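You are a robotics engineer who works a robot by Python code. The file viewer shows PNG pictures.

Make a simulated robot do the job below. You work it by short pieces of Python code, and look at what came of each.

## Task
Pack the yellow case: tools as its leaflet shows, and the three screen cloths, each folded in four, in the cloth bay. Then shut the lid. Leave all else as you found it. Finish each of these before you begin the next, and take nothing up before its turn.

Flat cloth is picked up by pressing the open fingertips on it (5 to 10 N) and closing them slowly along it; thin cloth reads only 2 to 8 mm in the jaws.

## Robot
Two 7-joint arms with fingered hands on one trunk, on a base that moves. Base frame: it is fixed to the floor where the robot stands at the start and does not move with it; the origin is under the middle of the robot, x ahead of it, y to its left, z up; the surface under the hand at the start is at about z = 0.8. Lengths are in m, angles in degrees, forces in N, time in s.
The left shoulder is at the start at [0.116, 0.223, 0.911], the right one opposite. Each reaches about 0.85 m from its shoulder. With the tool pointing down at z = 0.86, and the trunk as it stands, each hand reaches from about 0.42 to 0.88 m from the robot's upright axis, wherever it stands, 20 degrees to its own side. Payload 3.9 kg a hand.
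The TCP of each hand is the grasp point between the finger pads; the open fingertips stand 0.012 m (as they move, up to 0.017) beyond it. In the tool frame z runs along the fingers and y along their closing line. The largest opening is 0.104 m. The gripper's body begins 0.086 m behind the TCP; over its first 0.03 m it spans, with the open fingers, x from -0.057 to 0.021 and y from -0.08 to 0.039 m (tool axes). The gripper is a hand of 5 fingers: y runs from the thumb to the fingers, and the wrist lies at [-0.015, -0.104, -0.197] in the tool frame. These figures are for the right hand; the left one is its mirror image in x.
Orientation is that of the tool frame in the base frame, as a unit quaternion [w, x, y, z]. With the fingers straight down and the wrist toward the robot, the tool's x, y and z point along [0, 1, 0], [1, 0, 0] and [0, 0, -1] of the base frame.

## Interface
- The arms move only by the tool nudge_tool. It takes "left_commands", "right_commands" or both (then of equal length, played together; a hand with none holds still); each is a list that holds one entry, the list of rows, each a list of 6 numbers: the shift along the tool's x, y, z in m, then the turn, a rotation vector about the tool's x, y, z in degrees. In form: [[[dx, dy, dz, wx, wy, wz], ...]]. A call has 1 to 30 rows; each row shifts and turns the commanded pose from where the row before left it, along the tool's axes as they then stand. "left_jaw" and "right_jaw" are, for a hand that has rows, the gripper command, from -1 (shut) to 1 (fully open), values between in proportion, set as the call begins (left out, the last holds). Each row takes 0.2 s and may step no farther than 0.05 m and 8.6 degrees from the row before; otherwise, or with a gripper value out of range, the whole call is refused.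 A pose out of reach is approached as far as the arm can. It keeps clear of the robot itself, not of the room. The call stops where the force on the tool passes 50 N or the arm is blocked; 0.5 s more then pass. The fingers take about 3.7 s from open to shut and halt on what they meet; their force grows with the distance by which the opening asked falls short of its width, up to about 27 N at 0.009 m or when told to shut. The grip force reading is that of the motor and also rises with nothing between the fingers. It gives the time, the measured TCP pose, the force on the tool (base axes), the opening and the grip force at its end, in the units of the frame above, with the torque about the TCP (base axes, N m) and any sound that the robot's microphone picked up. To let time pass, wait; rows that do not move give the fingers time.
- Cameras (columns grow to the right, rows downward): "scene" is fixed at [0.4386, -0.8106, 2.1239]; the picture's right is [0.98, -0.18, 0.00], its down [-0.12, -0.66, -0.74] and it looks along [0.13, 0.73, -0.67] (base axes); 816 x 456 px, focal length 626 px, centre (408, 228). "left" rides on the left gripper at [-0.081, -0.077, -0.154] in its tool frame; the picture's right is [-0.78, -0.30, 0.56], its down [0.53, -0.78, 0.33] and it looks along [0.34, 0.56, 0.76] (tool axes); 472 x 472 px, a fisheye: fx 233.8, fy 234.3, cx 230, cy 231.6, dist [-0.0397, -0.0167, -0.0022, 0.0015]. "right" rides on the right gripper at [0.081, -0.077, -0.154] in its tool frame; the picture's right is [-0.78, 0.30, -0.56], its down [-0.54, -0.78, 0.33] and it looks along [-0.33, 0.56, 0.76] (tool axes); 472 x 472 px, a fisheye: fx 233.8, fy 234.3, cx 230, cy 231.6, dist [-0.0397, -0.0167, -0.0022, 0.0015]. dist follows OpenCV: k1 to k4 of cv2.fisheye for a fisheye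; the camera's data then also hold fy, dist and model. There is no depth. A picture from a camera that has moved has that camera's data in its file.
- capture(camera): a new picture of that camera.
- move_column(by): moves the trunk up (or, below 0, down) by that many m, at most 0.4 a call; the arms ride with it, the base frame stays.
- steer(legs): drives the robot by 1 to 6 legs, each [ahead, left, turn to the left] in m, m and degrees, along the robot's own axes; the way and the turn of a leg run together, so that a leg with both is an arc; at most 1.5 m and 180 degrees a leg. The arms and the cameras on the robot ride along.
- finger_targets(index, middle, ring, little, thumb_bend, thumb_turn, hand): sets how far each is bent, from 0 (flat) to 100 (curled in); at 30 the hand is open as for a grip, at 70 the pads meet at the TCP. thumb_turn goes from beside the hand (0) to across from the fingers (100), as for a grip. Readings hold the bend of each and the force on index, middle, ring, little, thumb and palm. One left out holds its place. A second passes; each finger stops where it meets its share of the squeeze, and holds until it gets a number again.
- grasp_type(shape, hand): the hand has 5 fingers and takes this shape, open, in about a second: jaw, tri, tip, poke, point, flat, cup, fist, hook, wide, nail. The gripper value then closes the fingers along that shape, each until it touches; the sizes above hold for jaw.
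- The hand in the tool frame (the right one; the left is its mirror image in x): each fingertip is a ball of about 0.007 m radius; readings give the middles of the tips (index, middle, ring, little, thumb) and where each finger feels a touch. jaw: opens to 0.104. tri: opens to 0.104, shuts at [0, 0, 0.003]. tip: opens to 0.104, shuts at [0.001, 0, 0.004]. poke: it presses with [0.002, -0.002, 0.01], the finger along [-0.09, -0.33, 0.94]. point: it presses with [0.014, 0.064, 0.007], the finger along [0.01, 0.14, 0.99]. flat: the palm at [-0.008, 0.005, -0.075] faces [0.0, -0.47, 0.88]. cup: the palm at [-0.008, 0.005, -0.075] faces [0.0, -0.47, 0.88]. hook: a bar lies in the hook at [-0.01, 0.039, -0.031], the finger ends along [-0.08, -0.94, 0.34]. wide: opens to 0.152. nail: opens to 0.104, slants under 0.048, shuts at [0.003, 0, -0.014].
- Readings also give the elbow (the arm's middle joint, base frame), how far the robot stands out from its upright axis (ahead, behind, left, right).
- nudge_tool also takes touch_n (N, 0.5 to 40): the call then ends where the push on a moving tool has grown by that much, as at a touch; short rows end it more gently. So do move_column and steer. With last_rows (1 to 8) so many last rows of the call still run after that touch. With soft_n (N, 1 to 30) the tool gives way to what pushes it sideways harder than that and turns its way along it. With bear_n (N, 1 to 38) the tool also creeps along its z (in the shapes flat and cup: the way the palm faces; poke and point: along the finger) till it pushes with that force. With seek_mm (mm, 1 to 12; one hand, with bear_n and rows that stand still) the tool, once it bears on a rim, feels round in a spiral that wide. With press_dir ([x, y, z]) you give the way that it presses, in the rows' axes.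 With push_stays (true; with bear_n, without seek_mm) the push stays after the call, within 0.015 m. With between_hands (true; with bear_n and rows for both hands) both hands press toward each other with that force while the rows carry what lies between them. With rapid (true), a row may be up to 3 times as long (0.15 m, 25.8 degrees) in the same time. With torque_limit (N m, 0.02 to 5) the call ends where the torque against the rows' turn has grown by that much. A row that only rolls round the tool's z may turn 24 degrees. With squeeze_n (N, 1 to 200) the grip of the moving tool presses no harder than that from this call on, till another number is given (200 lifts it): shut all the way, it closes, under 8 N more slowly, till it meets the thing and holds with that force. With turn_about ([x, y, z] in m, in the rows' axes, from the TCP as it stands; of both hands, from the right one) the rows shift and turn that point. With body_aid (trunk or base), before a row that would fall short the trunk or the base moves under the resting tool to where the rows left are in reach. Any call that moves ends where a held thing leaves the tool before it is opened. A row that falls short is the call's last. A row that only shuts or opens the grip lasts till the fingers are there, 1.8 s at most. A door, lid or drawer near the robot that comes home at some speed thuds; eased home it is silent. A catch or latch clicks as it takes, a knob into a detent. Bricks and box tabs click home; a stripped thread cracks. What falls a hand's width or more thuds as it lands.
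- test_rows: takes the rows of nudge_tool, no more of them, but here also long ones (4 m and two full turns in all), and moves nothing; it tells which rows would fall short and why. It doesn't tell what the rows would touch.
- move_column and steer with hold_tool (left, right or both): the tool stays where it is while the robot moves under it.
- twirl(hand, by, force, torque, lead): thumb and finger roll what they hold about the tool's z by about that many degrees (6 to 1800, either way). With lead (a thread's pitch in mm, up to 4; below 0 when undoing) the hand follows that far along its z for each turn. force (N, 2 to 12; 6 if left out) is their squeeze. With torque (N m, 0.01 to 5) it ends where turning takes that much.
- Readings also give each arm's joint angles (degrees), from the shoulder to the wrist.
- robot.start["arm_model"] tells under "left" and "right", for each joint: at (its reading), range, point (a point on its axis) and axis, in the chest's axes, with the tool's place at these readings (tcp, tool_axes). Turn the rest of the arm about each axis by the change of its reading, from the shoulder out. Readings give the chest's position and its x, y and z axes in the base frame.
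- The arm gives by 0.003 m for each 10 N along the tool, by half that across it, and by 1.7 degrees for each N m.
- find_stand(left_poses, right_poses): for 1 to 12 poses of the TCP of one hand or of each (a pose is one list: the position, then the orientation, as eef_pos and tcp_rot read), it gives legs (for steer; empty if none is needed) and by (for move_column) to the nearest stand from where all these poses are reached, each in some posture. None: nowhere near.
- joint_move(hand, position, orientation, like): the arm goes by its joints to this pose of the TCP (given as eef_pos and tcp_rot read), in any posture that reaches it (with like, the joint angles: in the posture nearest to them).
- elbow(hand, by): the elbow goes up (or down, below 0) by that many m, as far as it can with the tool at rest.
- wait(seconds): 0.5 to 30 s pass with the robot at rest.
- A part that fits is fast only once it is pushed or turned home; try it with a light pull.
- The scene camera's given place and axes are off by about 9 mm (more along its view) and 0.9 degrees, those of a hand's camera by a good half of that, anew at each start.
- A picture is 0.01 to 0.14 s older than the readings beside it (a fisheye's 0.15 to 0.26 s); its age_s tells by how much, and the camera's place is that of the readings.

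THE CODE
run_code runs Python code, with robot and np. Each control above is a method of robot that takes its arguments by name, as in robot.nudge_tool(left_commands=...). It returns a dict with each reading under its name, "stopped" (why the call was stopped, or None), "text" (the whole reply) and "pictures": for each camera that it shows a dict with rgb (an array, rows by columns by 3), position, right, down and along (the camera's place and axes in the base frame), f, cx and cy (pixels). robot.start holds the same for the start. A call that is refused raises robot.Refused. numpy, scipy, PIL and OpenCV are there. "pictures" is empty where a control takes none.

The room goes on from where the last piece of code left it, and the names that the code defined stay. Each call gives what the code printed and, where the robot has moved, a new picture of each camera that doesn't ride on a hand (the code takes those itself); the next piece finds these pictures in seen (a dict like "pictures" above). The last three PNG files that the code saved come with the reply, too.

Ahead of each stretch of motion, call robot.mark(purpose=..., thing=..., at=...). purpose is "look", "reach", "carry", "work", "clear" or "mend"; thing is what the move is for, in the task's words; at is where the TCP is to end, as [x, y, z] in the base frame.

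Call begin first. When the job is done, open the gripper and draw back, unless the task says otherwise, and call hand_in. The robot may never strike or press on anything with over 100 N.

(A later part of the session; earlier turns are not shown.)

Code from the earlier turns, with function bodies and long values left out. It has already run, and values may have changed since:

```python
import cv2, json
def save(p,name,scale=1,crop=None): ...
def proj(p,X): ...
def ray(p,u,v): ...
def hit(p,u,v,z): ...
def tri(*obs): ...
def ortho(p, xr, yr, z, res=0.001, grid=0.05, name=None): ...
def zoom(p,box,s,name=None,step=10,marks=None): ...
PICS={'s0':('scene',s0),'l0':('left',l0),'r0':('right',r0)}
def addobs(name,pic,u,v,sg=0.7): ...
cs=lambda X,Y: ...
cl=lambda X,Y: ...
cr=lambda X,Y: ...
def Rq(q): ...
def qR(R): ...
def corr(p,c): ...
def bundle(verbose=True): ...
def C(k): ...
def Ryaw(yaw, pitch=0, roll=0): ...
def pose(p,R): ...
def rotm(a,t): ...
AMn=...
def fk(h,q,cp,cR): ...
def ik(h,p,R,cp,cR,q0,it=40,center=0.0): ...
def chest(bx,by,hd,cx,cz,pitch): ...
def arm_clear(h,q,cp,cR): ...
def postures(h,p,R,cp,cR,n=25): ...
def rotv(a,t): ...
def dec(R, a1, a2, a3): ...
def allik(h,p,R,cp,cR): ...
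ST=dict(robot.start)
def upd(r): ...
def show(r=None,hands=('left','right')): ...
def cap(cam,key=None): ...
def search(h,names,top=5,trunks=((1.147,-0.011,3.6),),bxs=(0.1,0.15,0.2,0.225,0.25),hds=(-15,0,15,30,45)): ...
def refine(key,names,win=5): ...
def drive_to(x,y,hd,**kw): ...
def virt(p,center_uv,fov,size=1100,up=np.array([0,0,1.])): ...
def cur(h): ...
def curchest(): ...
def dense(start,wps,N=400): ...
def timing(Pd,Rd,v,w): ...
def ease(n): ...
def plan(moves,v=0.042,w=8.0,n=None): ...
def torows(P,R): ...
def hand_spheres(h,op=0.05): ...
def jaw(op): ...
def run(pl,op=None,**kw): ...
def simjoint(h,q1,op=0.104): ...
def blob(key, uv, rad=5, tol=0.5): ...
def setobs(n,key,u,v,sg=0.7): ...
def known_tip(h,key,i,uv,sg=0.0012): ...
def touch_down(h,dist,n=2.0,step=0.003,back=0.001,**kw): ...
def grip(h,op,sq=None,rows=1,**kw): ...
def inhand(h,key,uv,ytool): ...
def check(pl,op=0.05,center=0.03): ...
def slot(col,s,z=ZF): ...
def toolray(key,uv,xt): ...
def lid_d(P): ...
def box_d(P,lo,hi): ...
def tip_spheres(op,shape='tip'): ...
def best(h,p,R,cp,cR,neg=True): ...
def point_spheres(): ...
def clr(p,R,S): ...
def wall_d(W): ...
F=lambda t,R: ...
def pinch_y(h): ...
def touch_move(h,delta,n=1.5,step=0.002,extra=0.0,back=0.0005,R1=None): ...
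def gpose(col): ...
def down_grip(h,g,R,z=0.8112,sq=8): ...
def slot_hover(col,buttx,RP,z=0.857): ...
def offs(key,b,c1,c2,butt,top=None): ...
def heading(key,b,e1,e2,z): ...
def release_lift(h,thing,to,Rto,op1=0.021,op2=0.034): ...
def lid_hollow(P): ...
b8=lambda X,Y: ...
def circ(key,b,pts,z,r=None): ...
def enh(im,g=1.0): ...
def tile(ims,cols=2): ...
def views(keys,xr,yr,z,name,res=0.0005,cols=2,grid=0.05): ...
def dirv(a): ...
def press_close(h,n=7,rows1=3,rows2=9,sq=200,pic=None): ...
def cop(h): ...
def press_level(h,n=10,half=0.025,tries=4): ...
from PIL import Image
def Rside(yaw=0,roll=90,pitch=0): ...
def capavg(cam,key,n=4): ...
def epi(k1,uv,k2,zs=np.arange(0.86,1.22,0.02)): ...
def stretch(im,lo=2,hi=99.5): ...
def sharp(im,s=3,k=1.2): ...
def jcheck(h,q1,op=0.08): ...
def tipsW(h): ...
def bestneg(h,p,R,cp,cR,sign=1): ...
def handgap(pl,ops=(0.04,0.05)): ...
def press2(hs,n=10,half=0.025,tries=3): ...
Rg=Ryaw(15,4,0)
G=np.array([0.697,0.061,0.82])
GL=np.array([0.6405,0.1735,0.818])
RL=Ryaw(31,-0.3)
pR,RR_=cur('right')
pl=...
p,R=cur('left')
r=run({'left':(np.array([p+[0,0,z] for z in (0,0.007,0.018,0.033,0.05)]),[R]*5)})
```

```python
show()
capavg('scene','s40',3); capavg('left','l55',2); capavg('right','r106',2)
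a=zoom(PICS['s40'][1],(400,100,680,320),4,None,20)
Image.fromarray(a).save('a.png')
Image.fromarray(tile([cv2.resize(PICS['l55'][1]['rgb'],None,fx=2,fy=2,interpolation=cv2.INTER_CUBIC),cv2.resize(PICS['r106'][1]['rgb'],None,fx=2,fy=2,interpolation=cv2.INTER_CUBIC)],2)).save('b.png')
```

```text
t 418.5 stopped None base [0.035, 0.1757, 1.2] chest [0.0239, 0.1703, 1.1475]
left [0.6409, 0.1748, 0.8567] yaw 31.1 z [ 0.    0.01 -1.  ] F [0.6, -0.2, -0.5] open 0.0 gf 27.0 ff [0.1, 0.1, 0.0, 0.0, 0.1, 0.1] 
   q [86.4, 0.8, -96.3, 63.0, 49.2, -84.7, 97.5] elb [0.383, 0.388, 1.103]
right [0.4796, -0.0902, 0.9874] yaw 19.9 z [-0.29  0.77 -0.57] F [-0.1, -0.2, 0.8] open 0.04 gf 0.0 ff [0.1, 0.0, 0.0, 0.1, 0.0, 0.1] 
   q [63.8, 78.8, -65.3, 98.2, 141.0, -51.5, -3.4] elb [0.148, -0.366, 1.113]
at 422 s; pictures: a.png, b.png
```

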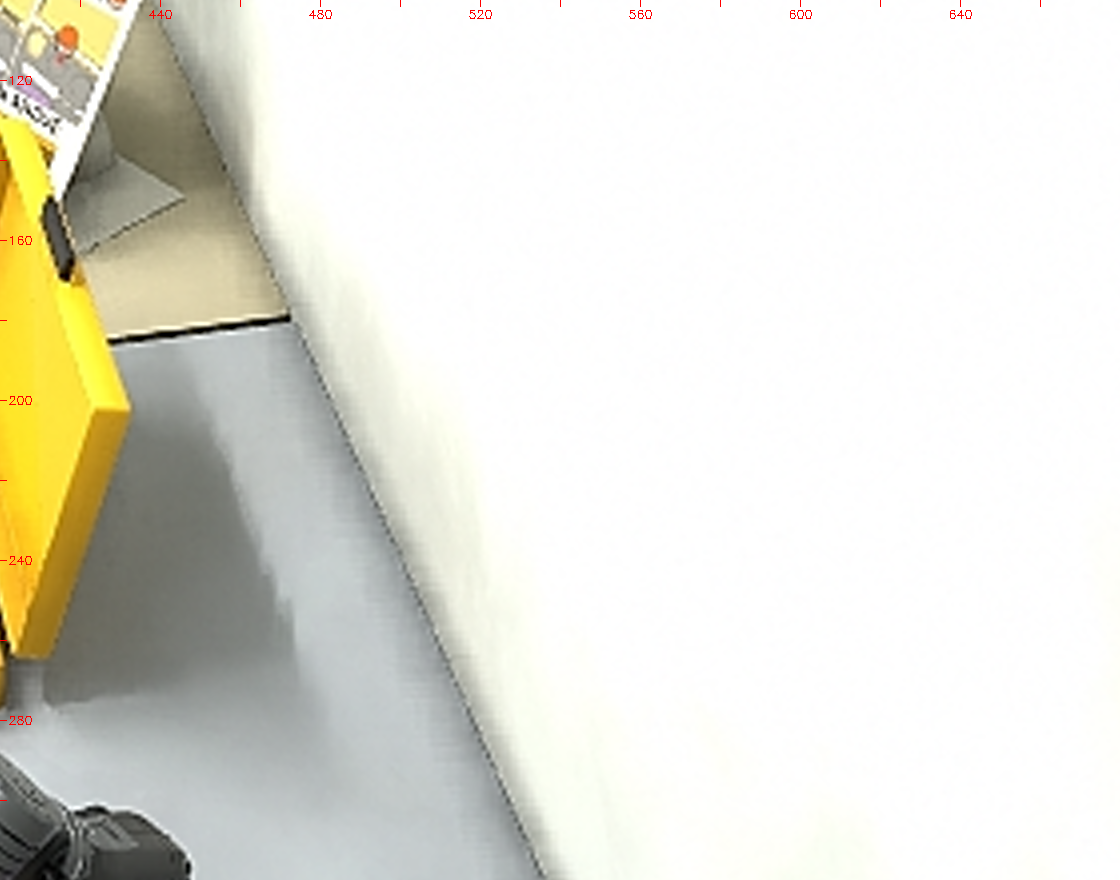

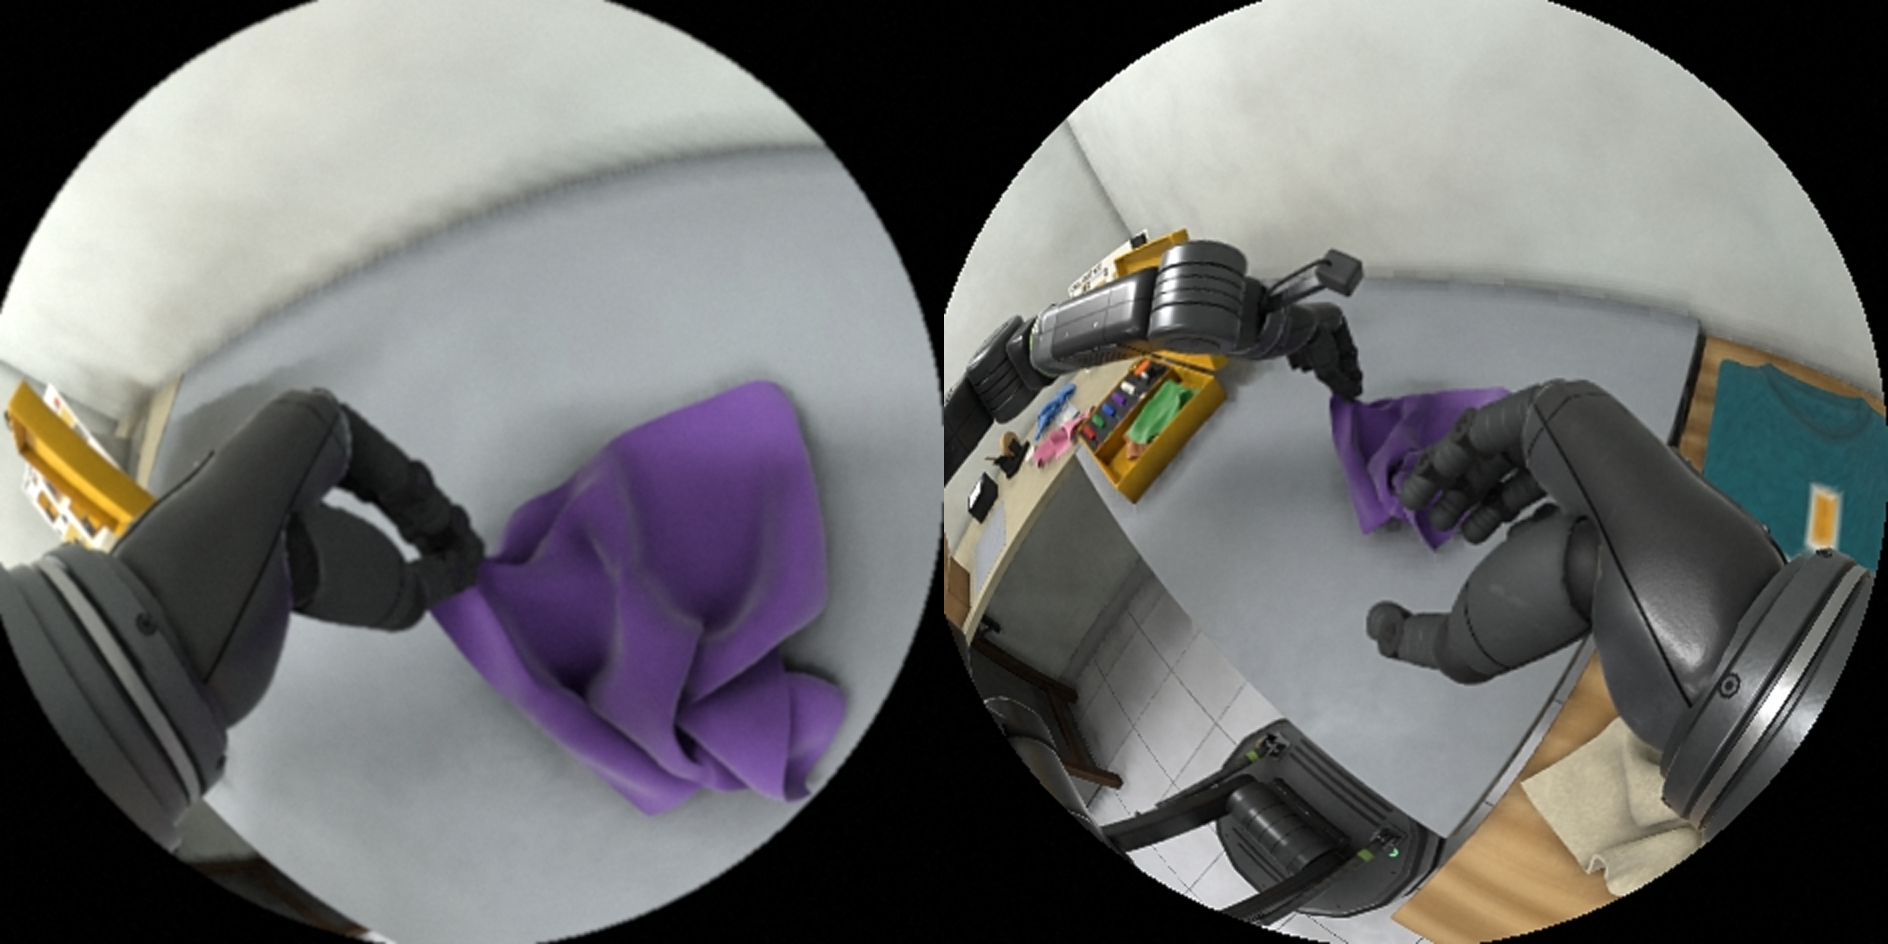

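```python
a=zoom(PICS['s40'][1],(260,180,520,440),4,None,20)
Image.fromarray(a).save('a.png')
pl=plan({'left':[(np.array([0.615,0.185,0.96]),Ryaw(22)),(np.array([0.56,0.21,1.10]),Ryaw(8)),(np.array([0.52,0.24,1.19]),Ryaw(-5))]},v=0.025)
check(pl,0.0)
```

```text
left rows 16 ok True jmargin 17 arm-lid 0.237 hand-lid 0.214 (row 7) zmin 0.845 wall 0.268 elbz 1.10 q [115.0, 26.0, -73.0, 96.0, 79.0, -98.0, 62.0] elb [0.33 0.53 1.26]
test: every row is in reach
at 425 s; pictures: scene, a.png
```

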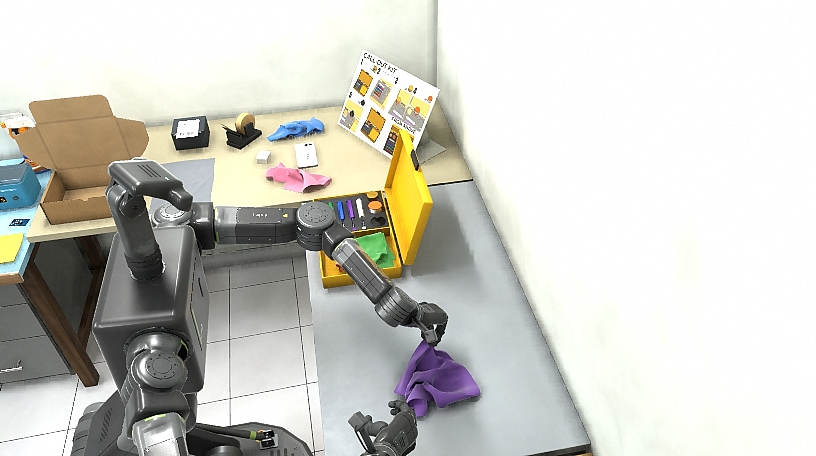

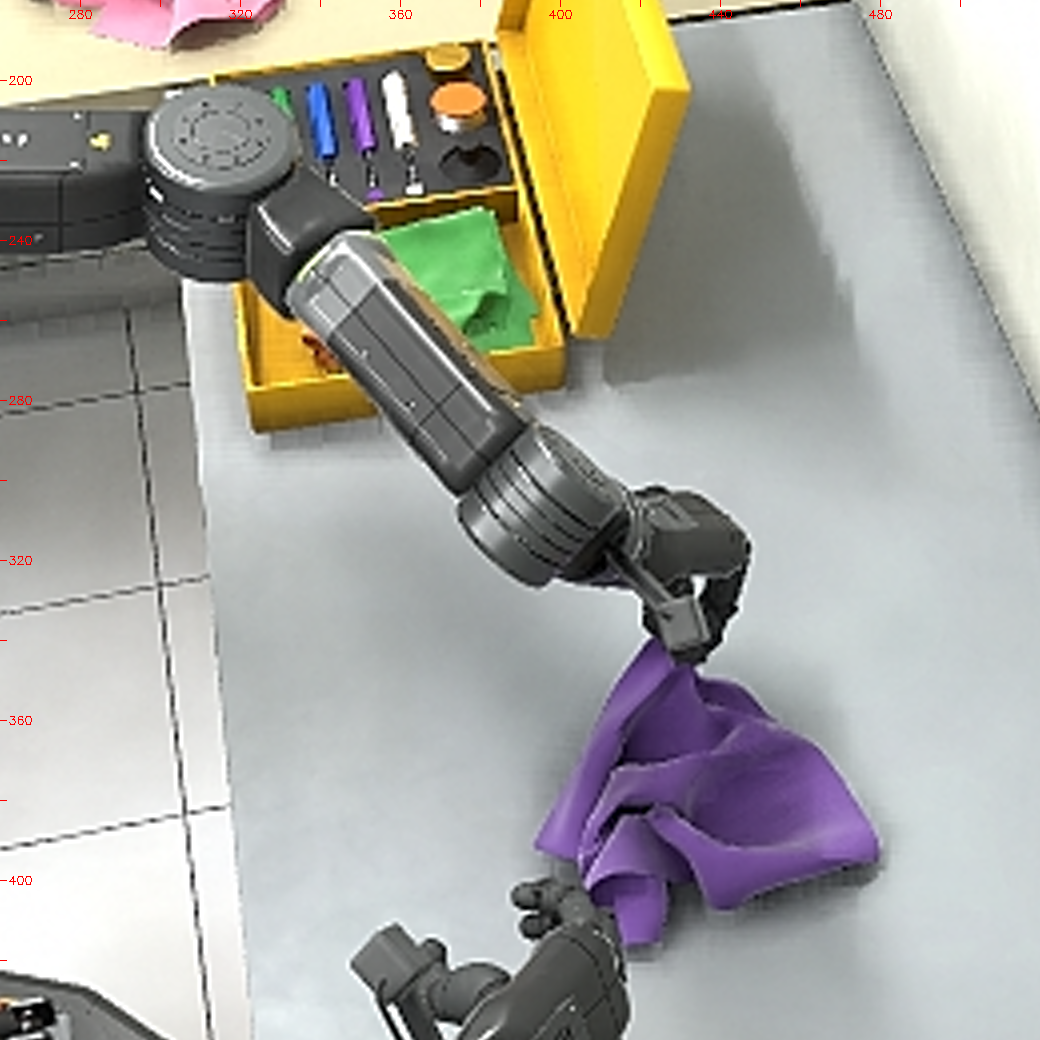

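```python
robot.mark(purpose='work',thing='purple screen cloth',at=[0.52,0.24,1.19])
r=run(pl); show(r)
capavg('scene','s41',3); capavg('left','l56',2); capavg('right','r107',2)
a=zoom(PICS['s41'][1],(280,160,500,420),4,None,20)
Image.fromarray(a).save('a.png')
Image.fromarray(tile([zoom(PICS['l56'][1],(0,0,472,472),2,None,20),zoom(PICS['r107'][1],(0,0,472,472),2,None,20)],2)).save('b.png')
```

```text
t 428.7 stopped None base [0.035, 0.1757, 1.2] chest [0.0234, 0.1711, 1.1475]
left [0.5212, 0.2402, 1.1903] yaw -4.9 z [-0.   -0.01 -1.  ] F [0.0, -0.1, -0.4] open 0.0 gf 26.6 ff [0.0, 0.0, 0.0, 0.0, 0.1, 0.1] 
   q [114.9, 26.2, -72.8, 95.6, 78.8, -97.7, 61.7] elb [0.334, 0.53, 1.262]
right [0.4797, -0.0903, 0.9872] yaw 19.9 z [-0.29  0.77 -0.57] F [0.2, -0.2, 0.9] open 0.04 gf 0.1 ff [0.0, 0.0, 0.0, 0.0, 0.0, 0.0] 
   q [63.7, 78.7, -65.3, 98.0, 141.2, -51.7, -3.6] elb [0.148, -0.366, 1.112]
at 429 s; pictures: scene, a.png, b.png
```

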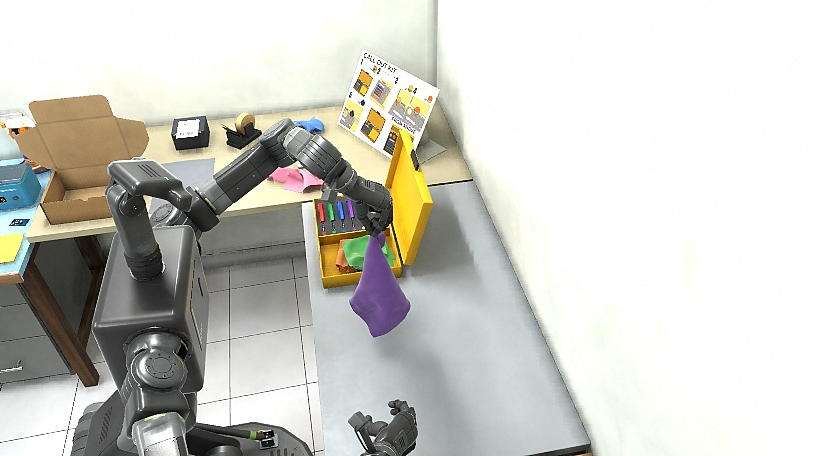

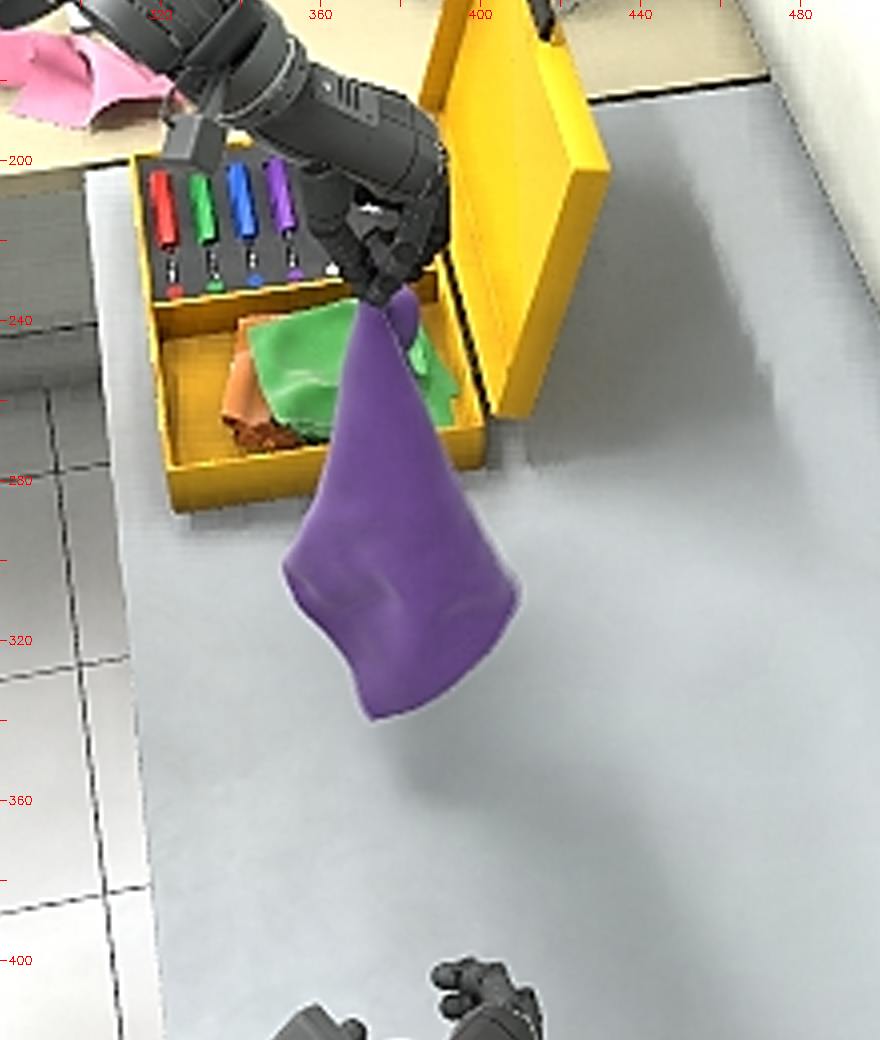

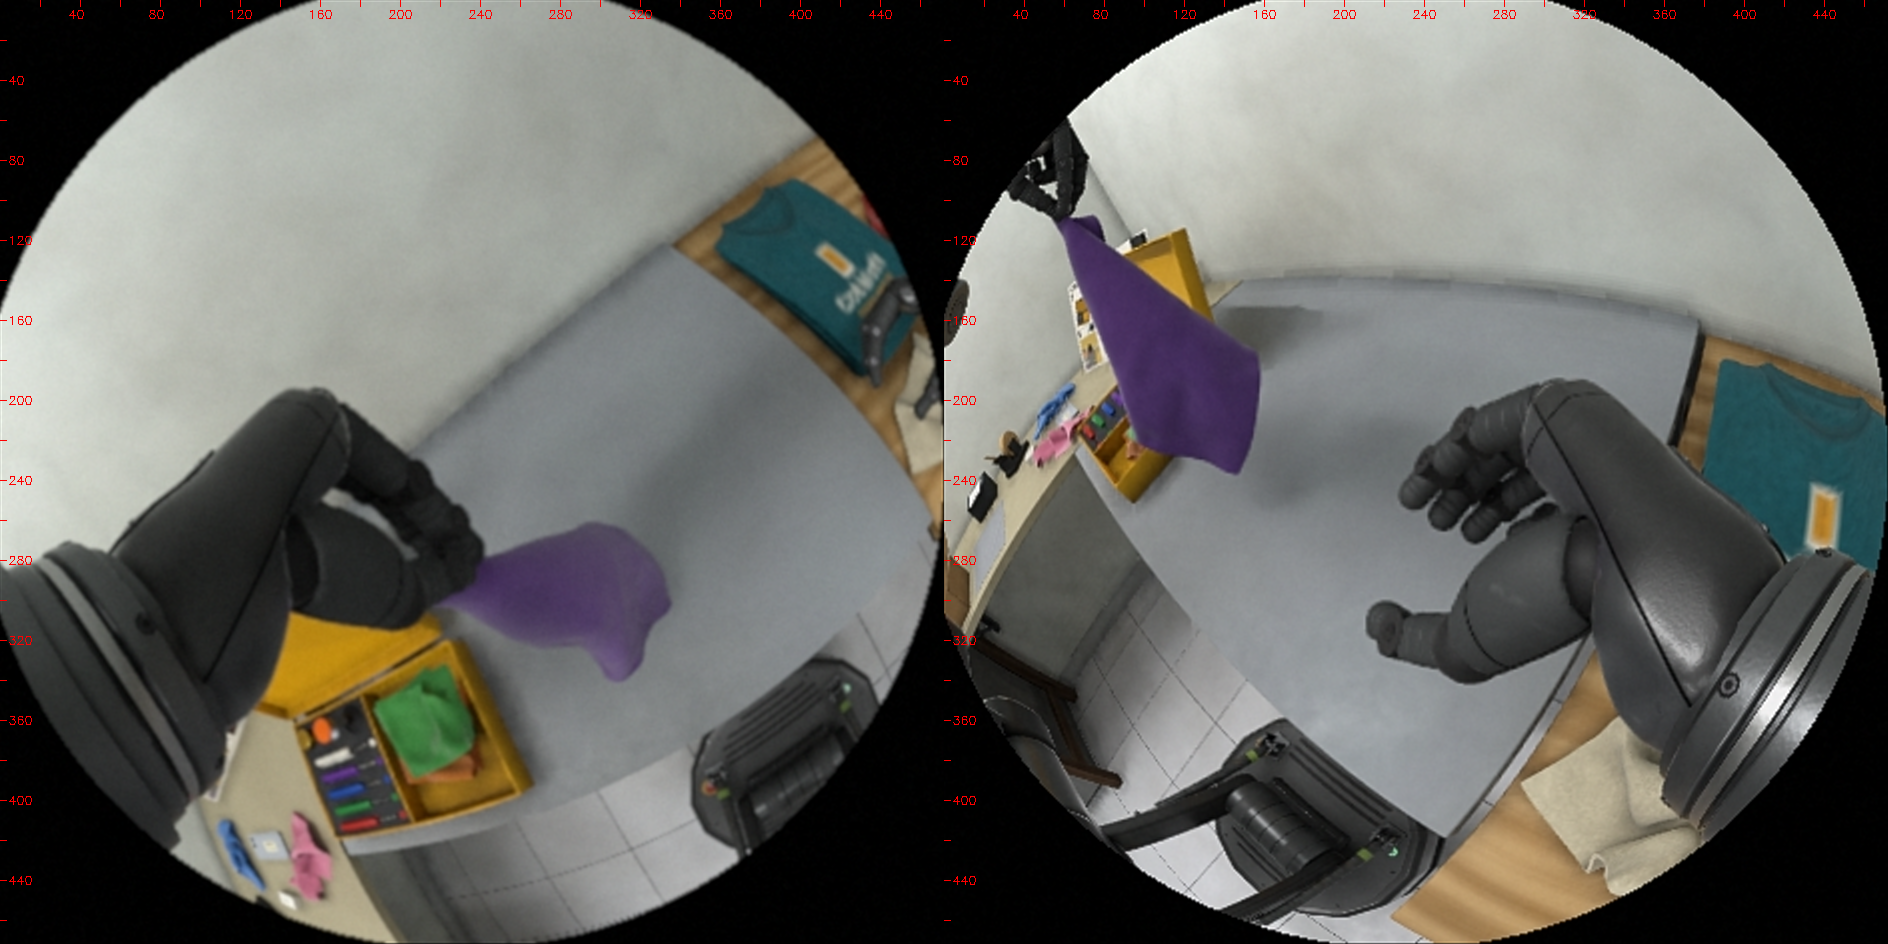

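```python
capavg('scene','s41',4); capavg('left','l56',4); capavg('right','r107',4)
pin=cur('left')[0]
for nm,o in dict(right=[('s41',410,308),('r107',157,177),('l56',298,261)],left=[('s41',351,302),('r107',99,222),('l56',310,340)],bottom=[('s41',373,340),('r107',147,236),('l56',335,302)]).items():
    X,e=tri(*[(C(k),u,v) for k,u,v in o]); print(nm,X.round(3),np.round(e,4),'d',np.linalg.norm(X-pin).round(3))
def gam(im,g=0.6): return (255*(im/255.)**g).astype(np.uint8)
A=zoom(PICS['s41'][1],(340,220,430,350),7,None,10)
B=zoom(PICS['r107'][1],(50,100,170,245),6.27,None,10)
D=zoom(PICS['l56'][1],(210,240,350,355),6,None,10)
Image.fromarray(np.hstack([A[:905],gam(B[:905])])).save('a.png'); Image.fromarray(gam(D,0.8)).save('b.png')
```

```text
right [0.592 0.214 0.944] [0.0027 0.0017 0.0014] d 0.257
left [0.451 0.264 0.943] [0.0001 0.0016 0.0018] d 0.258
bottom [0.496 0.199 0.87 ] [0.0039 0.0025 0.0017] d 0.324
at 433 s; pictures: a.png, b.png
```

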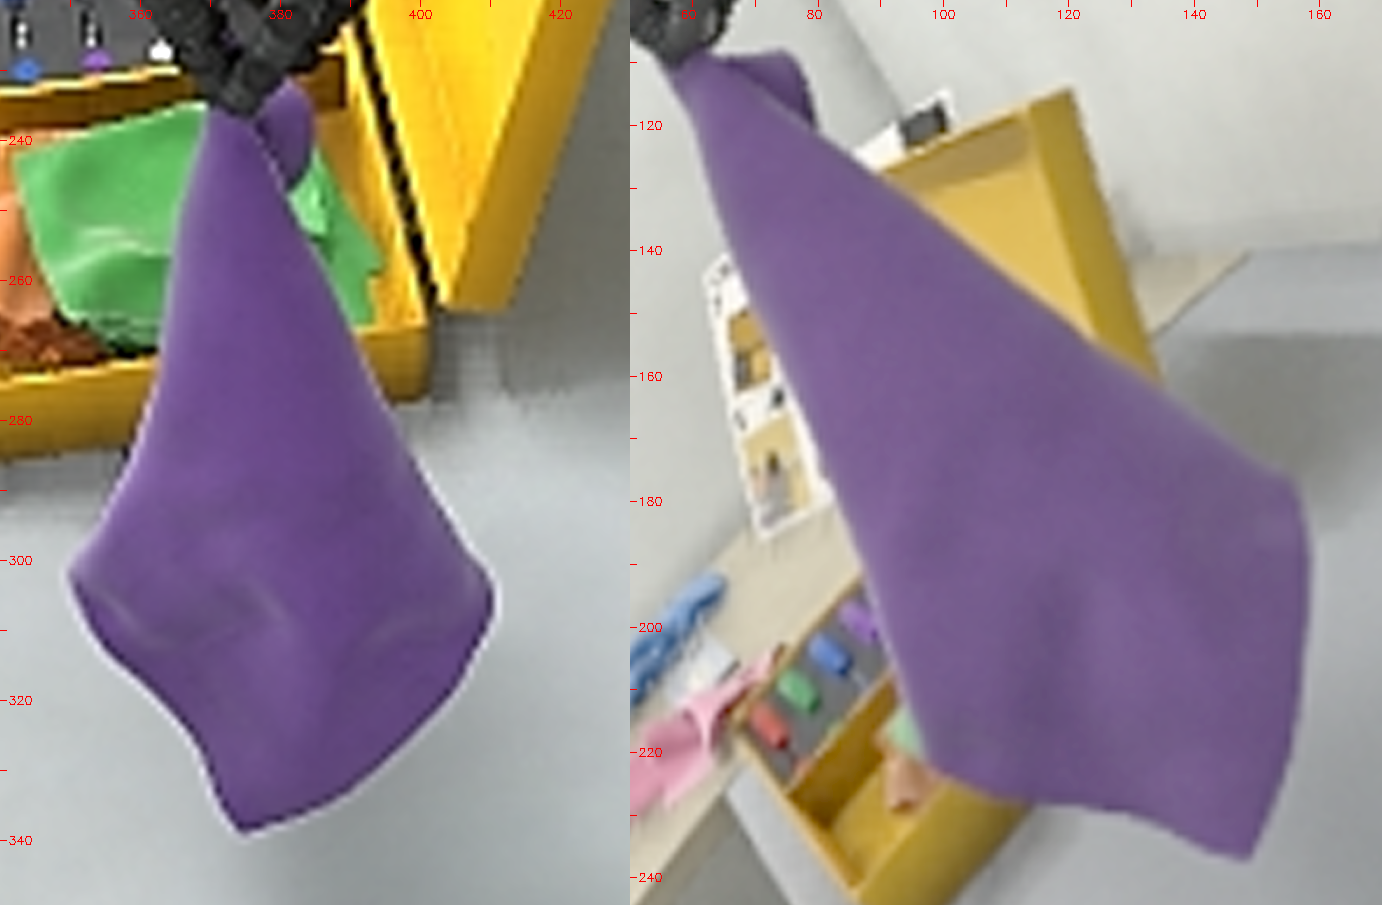

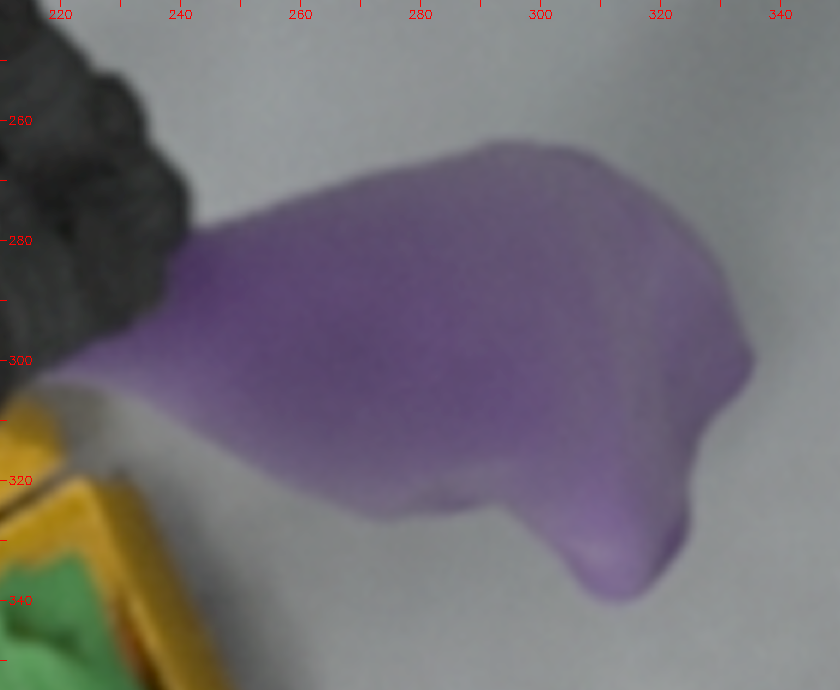

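```python
print(AMn['left']['rng'])
print(C('r107')['position'],C('l56')['position'])
for pos in ([0.52,0.24,1.19],[0.58,0.20,1.19],[0.60,0.12,1.17]):
  for psi in (60,90,120,-90,-120,-150):
    n=4
    p0,R0=cur('left')
    wps=[(p0+(np.array(pos)-p0)*(i+1)/n,Ryaw(-5+(psi+5)*(i+1)/n)) for i in range(n)]
    pl=plan({'left':wps},v=0.03)
    print(pos,psi,end=' '); 
    cp,cR=curchest(); q=np.array(ST['left_joint angles'],float); oks=[]
    for p,r in zip(*pl['left']):
        q,ok=ik('left',p,r,cp,cR,q,center=0.03); oks.append(ok)
    print(all(oks),q.round(),fk('left',q,cp,cR)[2][3].round(2))
```

```text
[[ -66.  170.]
 [ -23.  147.]
 [-147.  147.]
 [   2.  144.]
 [-164.  164.]
 [-115.  115.]
 [-172.  172.]]
[ 0.43765    -0.18567946  1.14305152] [0.43677762 0.16012127 1.35061223]
[0.52, 0.24, 1.19] 60 True [ 134.    7. -103.   75.   97. -113.  116.] [0.31 0.42 1.35]
[0.52, 0.24, 1.19] 90 False [ 142.   -8. -131.   56.  127. -113.  128.] [0.28 0.33 1.38]
[0.52, 0.24, 1.19] 120 False [ 133.  -19. -145.   28.  144. -113.  141.] [0.3  0.28 1.33]
[0.52, 0.24, 1.19] -90 True [104.  24. -59.  71. 112. -97. -33.] [0.35 0.51 1.21]
[0.52, 0.24, 1.19] -120 True [ 106.   14.  -59.   51.  118. -113.  -64.] [0.37 0.46 1.22]
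[0.52, 0.24, 1.19] -150 False [ 122.   -2. -119.   22.  162. -113. -113.] [0.35 0.37 1.3 ]
[0.58, 0.2, 1.19] 60 True [ 127.   -6. -101.   49.   88. -113.  103.] [0.33 0.34 1.32]
[0.58, 0.2, 1.19] 90 False [ 125.  -21. -144.   13.  122. -113.  107.] [0.32 0.27 1.29]
[0.58, 0.2, 1.19] 120 False [ 122.  -21. -145.    4.  139. -113.  136.] [0.33 0.27 1.28]
[0.58, 0.2, 1.19] -90 True [107.  10. -60.  46. 107. -98. -44.] [0.37 0.44 1.23]
[0.58, 0.2, 1.19] -120 False [ 111.    1.  -63.   27.  113. -113.  -77.] [0.37 0.39 1.25]
[0.58, 0.2, 1.19] -150 False [ 119.   -0.  -98.   27.  147. -107. -106.] [0.35 0.38 1.28]
[0.6, 0.12, 1.17] 60 False [ 119.  -21.  -91.   13.   69. -113.   89.] [0.33 0.26 1.27]
[0.6, 0.12, 1.17] 90 False [ 127.  -16. -123.   27.  112. -112.  124.] [0.32 0.29 1.31]
[0.6, 0.12, 1.17] 120 False [ 130.  -16. -140.   27.  146. -106.  155.] [0.32 0.3  1.32]
[0.6, 0.12, 1.17] -90 True [109.  -5. -61.  27. 103. -94. -51.] [0.37 0.35 1.24]
[0.6, 0.12, 1.17] -120 False [ 107.   -6.  -55.   27.  104. -109.  -73.] [0.37 0.35 1.23]
[0.6, 0.12, 1.17] -150 False [ 110.   -6.  -71.   27.  120. -109.  -98.] [0.37 0.34 1.25]
at 433 s; pictures: none, as the robot has not moved
```

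```python
cp,cR=curchest(); p0,R0=cur('left')
def trial(h,wps,v=0.04):
    pl=plan({h:wps},v=v); q=np.array(ST[h+'_joint angles'],float); oks=[]; rng=AMn[h]['rng']
    for p,r in zip(*pl[h]):
        q,ok=ik(h,p,r,cp,cR,q,center=0.03); oks.append(ok)
    return all(oks),np.minimum(q-rng[:,0],rng[:,1]-q).min(),q
for pos in ([0.56,0.24,1.14],[0.60,0.30,1.14],[0.62,0.2,1.14]):
  for psi in (85,105):
    for pit,rol in ((0,0),(20,0),(0,-20),(20,-20),(35,0)):
        n=3
        wps=[(p0+(np.array(pos)-p0)*(i+1)/n,Ryaw(-5+(psi+5)*(i+1)/n,pit*(i+1)/n,rol*(i+1)/n)) for i in range(n)]
        ok,m,q=trial('left',wps); print(pos,psi,pit,rol,ok,round(m),q.round())
```

```text
[0.56, 0.24, 1.14] 85 0 0 True 2 [ 130.   -5. -120.   54.  110. -113.  127.]
[0.56, 0.24, 1.14] 85 20 0 True 2 [ 121.    9.  -97.   60.  103. -113.  133.]
[0.56, 0.24, 1.14] 85 0 -20 True 2 [ 125.    6. -102.   78.   88. -113.  152.]
[0.56, 0.24, 1.14] 85 20 -20 True 5 [ 115.   18.  -83.   85.   83. -110.  150.]
[0.56, 0.24, 1.14] 85 35 0 True 5 [ 115.   17.  -84.   65.  103. -110.  135.]
[0.56, 0.24, 1.14] 105 0 0 False 2 [ 130.  -17. -145.   36.  135. -113.  131.]
[0.56, 0.24, 1.14] 105 20 0 True 2 [ 124.    6. -105.   56.  113. -113.  150.]
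[0.56, 0.24, 1.14] 105 0 -20 True 2 [ 131.   -5. -118.   62.  107. -113.  161.]
[0.56, 0.24, 1.14] 105 20 -20 True 2 [ 119.   13.  -90.   78.   90. -113.  168.]
[0.56, 0.24, 1.14] 105 35 0 True 7 [ 117.   17.  -89.   67.  108. -108.  156.]
[0.6, 0.3, 1.14] 85 0 0 True 2 [ 125.   -0. -117.   49.   99. -113.  118.]
[0.6, 0.3, 1.14] 85 20 0 True 2 [ 119.   11.  -97.   52.   96. -113.  121.]
[0.6, 0.3, 1.14] 85 0 -20 True 2 [ 121.   13.  -99.   75.   78. -113.  142.]
[0.6, 0.3, 1.14] 85 20 -20 True 7 [ 113.   24.  -83.   80.   78. -108.  139.]
[0.6, 0.3, 1.14] 85 35 0 True 3 [ 113.   18.  -84.   54.   97. -112.  122.]
[0.6, 0.3, 1.14] 105 0 0 False 2 [ 123.  -13. -145.   25.  125. -113.  120.]
[0.6, 0.3, 1.14] 105 20 0 True 2 [ 123.    8. -108.   46.  109. -113.  137.]
[0.6, 0.3, 1.14] 105 0 -20 True 2 [ 127.    2. -116.   59.   97. -113.  153.]
[0.6, 0.3, 1.14] 105 20 -20 True 2 [ 116.   18.  -88.   74.   82. -113.  157.]
[0.6, 0.3, 1.14] 105 35 0 True 5 [ 116.   19.  -89.   57.  102. -110.  144.]
[0.62, 0.2, 1.14] 85 0 0 False 2 [ 115.  -21. -125.    4.   99. -113.  101.]
[0.62, 0.2, 1.14] 85 20 0 False 2 [ 117.  -16. -101.   13.   95. -113.  108.]
[0.62, 0.2, 1.14] 85 0 -20 True 2 [ 118.   -7.  -98.   52.   77. -113.  138.]
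[0.62, 0.2, 1.14] 85 20 -20 True 8 [ 113.    6.  -83.   64.   77. -107.  139.]
[0.62, 0.2, 1.14] 85 35 0 True 3 [ 113.   -2.  -81.   32.   92. -112.  119.]
[0.62, 0.2, 1.14] 105 0 0 False 6 [ 125.  -16. -140.   27.  128. -109.  131.]
[0.62, 0.2, 1.14] 105 20 0 False 2 [ 121.  -13. -119.   22.  118. -113.  132.]
[0.62, 0.2, 1.14] 105 0 -20 False 2 [ 119.  -21. -126.   19.  101. -113.  138.]
[0.62, 0.2, 1.14] 105 20 -20 True 2 [ 114.   -1.  -86.   54.   79. -113.  155.]
[0.62, 0.2, 1.14] 105 35 0 False 5 [ 114.    0.  -87.   37.   99. -110.  142.]
at 433 s; pictures: none, as the robot has not moved
```

```python
p0,R0=cur('left'); pos=np.array([0.585,0.27,1.16]); n=3
wl=[(p0+(pos-p0)*(i+1)/n,Ryaw(-5+93*(i+1)/n,16*(i+1)/n,-14*(i+1)/n)) for i in range(n)]
for wr in ([(np.array([0.47,0.06,0.965]),Ryaw(-20,0,65))],[(np.array([0.47,0.06,0.965]),Ryaw(-25,-15,65))]):
    pl=plan({'left':wl,'right':wr},v=0.03,w=6)
    check(pl,0.03); print(handgap(pl).min())
```

```text
left rows 17 ok True jmargin 2 arm-lid 0.286 hand-lid 0.196 (row 17) zmin 1.140 wall 0.302 elbz 1.26 q [119.0, 14.0, -89.0, 70.0, 87.0, -113.0, 140.0] elb [0.35 0.46 1.29]
right rows 17 ok True jmargin 6 arm-lid 0.523 hand-lid 0.424 (row 17) zmin 0.920 wall 0.402 elbz 1.02 q [33.0, 66.0, -50.0, 138.0, 10.0, -41.0, 132.0] elb [ 0.16 -0.34  1.02]
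test: every row is in reach
0.2666410232355175
left rows 17 ok True jmargin 2 arm-lid 0.286 hand-lid 0.196 (row 17) zmin 1.140 wall 0.302 elbz 1.26 q [119.0, 14.0, -89.0, 70.0, 87.0, -113.0, 140.0] elb [0.35 0.46 1.29]
right rows 17 ok False jmargin 2 arm-lid 0.504 hand-lid 0.420 (row 17) zmin 0.922 wall 0.402 elbz 0.95 q [28.0, 52.0, -53.0, 142.0, -16.0, -71.0, 137.0] elb [ 0.17 -0.3   0.95]
test: every row is in reach
0.2718986261782795
at 434 s; pictures: scene
```

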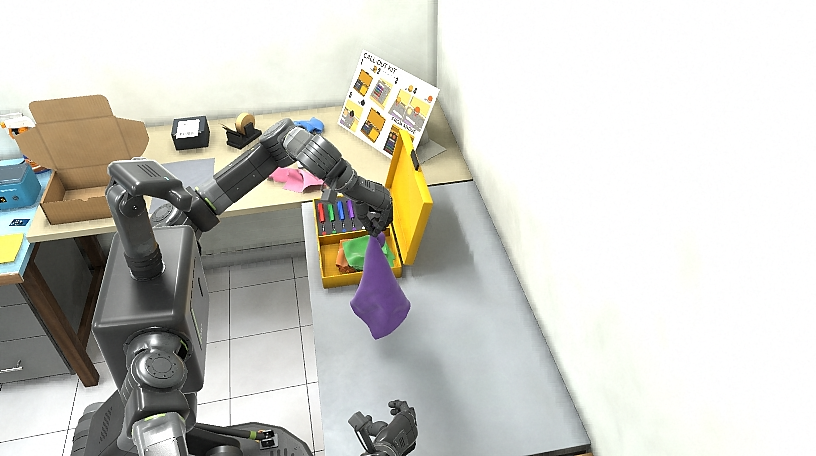

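```python
for p,R in (([0.50,0.07,0.965],Ryaw(0,0,65)),([0.50,0.07,0.965],Ryaw(0,15,70)),([0.50,0.08,0.965],Ryaw(-10,15,70)),([0.54,0.22,0.94],Ryaw(-10,0,80)),([0.54,0.22,0.94],Ryaw(-30,0,80)),([0.54,0.22,0.94],Ryaw(10,0,80)),([0.54,0.22,0.94],Ryaw(-45,0,70))):
    ok,m,q=trial('right',[(np.array(p),R)]); print(p,ok,round(m),q.round())
```

```text
[0.5, 0.07, 0.965] True 24 [ 67.  68. -81. 120.  59. -12.  90.]
[0.5, 0.07, 0.965] True 34 [ 59.  63. -68. 106. 130. -28.  20.]
[0.5, 0.08, 0.965] True 29 [ 70.  66. -85. 115. 106. -10.  49.]
[0.54, 0.22, 0.94] True 21 [  87.   35. -118.  110.  143.   42.   26.]
[0.54, 0.22, 0.94] True 29 [ 16.   9. -38. 115. -18. -43. 114.]
[0.54, 0.22, 0.94] True 45 [ 57.  38. -74.  97. 119.  -7.  26.]
[0.54, 0.22, 0.94] True 28 [ 34.  13. -59. 116. -29. -78. 135.]
at 434 s; pictures: none, as the robot has not moved
```

```python
pl=plan({'left':wl,'right':[(np.array([0.49,0.07,0.965]),Ryaw(0,15,70))]},v=0.03,w=6)
if check(pl,0.03):
    robot.mark(purpose='reach',thing='purple screen cloth',at=[0.49,0.07,0.965])
    r=run(pl,{'right':0.035}); show(r)
    capavg('scene','s42',2); capavg('left','l57',2); capavg('right','r108',2)
    capavg('scene','s42',3); capavg('left','l57',3); capavg('right','r108',3)
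    a=zoom(PICS['s42'][1],(300,160,500,400),4,None,20)
    Image.fromarray(a).save('a.png')
    Image.fromarray(tile([zoom(PICS['l57'][1],(0,0,472,472),2,None,20),zoom(PICS['r108'][1],(0,0,472,472),2,None,20)],2)).save('b.png')
```

```text
left rows 17 ok True jmargin 2 arm-lid 0.286 hand-lid 0.196 (row 17) zmin 1.140 wall 0.302 elbz 1.26 q [119.0, 14.0, -89.0, 70.0, 87.0, -113.0, 140.0] elb [0.35 0.46 1.29]
right rows 17 ok True jmargin 23 arm-lid 0.511 hand-lid 0.396 (row 17) zmin 0.915 wall 0.400 elbz 1.04 q [52.0, 63.0, -61.0, 108.0, 124.0, -29.0, 24.0] elb [ 0.2  -0.33  1.04]
test: every row is in reach
t 438.1 stopped None base [0.035, 0.1757, 1.2] chest [0.024, 0.1714, 1.1475]
left [0.5847, 0.2708, 1.1604] yaw 84.1 z [ 0.22 -0.28 -0.93] F [-0.6, 0.4, -0.7] open 0.0 gf 26.6 ff [0.0, 0.1, 0.0, 0.0, 0.1, 0.1] 
   q [128.6, 13.5, -104.8, 71.0, 99.7, -103.8, 140.0] elb [0.324, 0.46, 1.327]
right [0.4897, 0.0704, 0.9657] yaw 14.2 z [-0.26  0.91 -0.33] F [0.2, -0.2, 1.1] open 0.0356 gf 0.1 ff [0.1, 0.0, 0.0, 0.1, 0.1, 0.0] 
   q [62.1, 64.4, -73.0, 108.7, 133.7, -24.7, 17.3] elb [0.211, -0.334, 1.068]
at 440 s; pictures: scene, a.png, b.png
```

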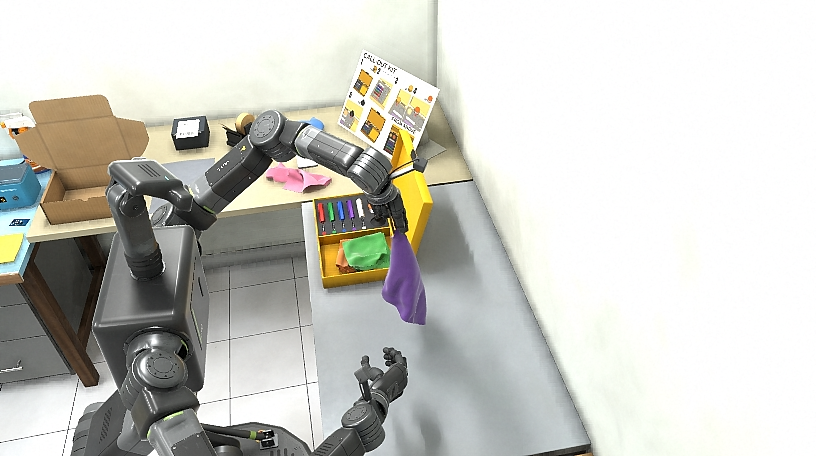

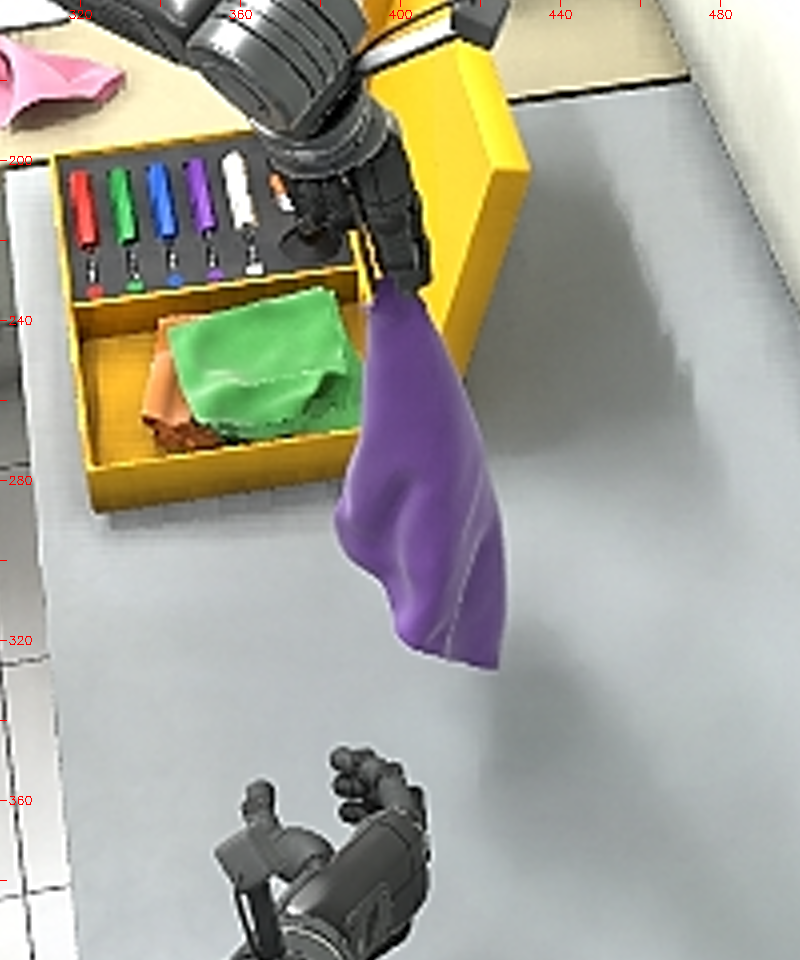

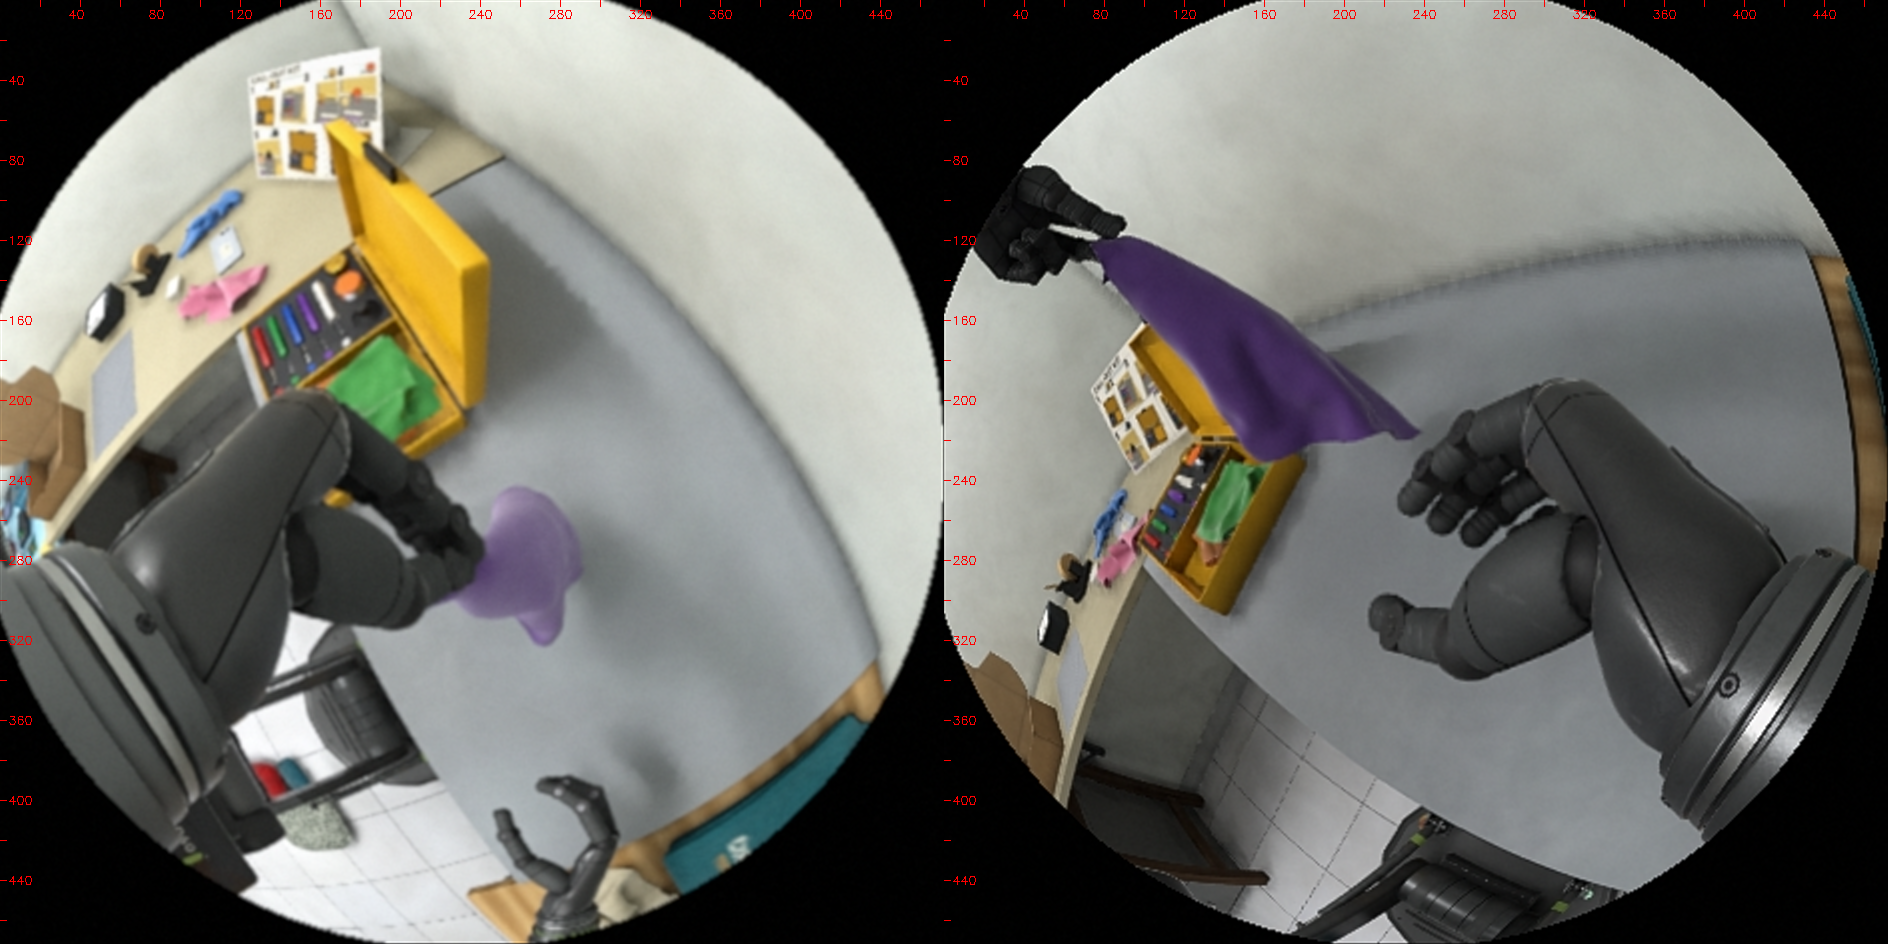

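```python
capavg('scene','s42',4); capavg('left','l57',4); capavg('right','r108',5)
V=virt(C('r108'),(150,175),55,1000)
A=zoom(PICS['s42'][1],(370,215,450,340),8,None,10)
Image.fromarray(np.hstack([gam(V,0.6),A[:1000]])).save('a.png')
Image.fromarray(gam(zoom(PICS['r108'][1],(60,100,260,250),7,None,10),0.6)).save('b.png')
Image.fromarray(zoom(PICS['l57'][1],(210,230,310,335),8,None,10)).save('c.png')
```

```text
at 442 s; pictures: a.png, b.png, c.png
```

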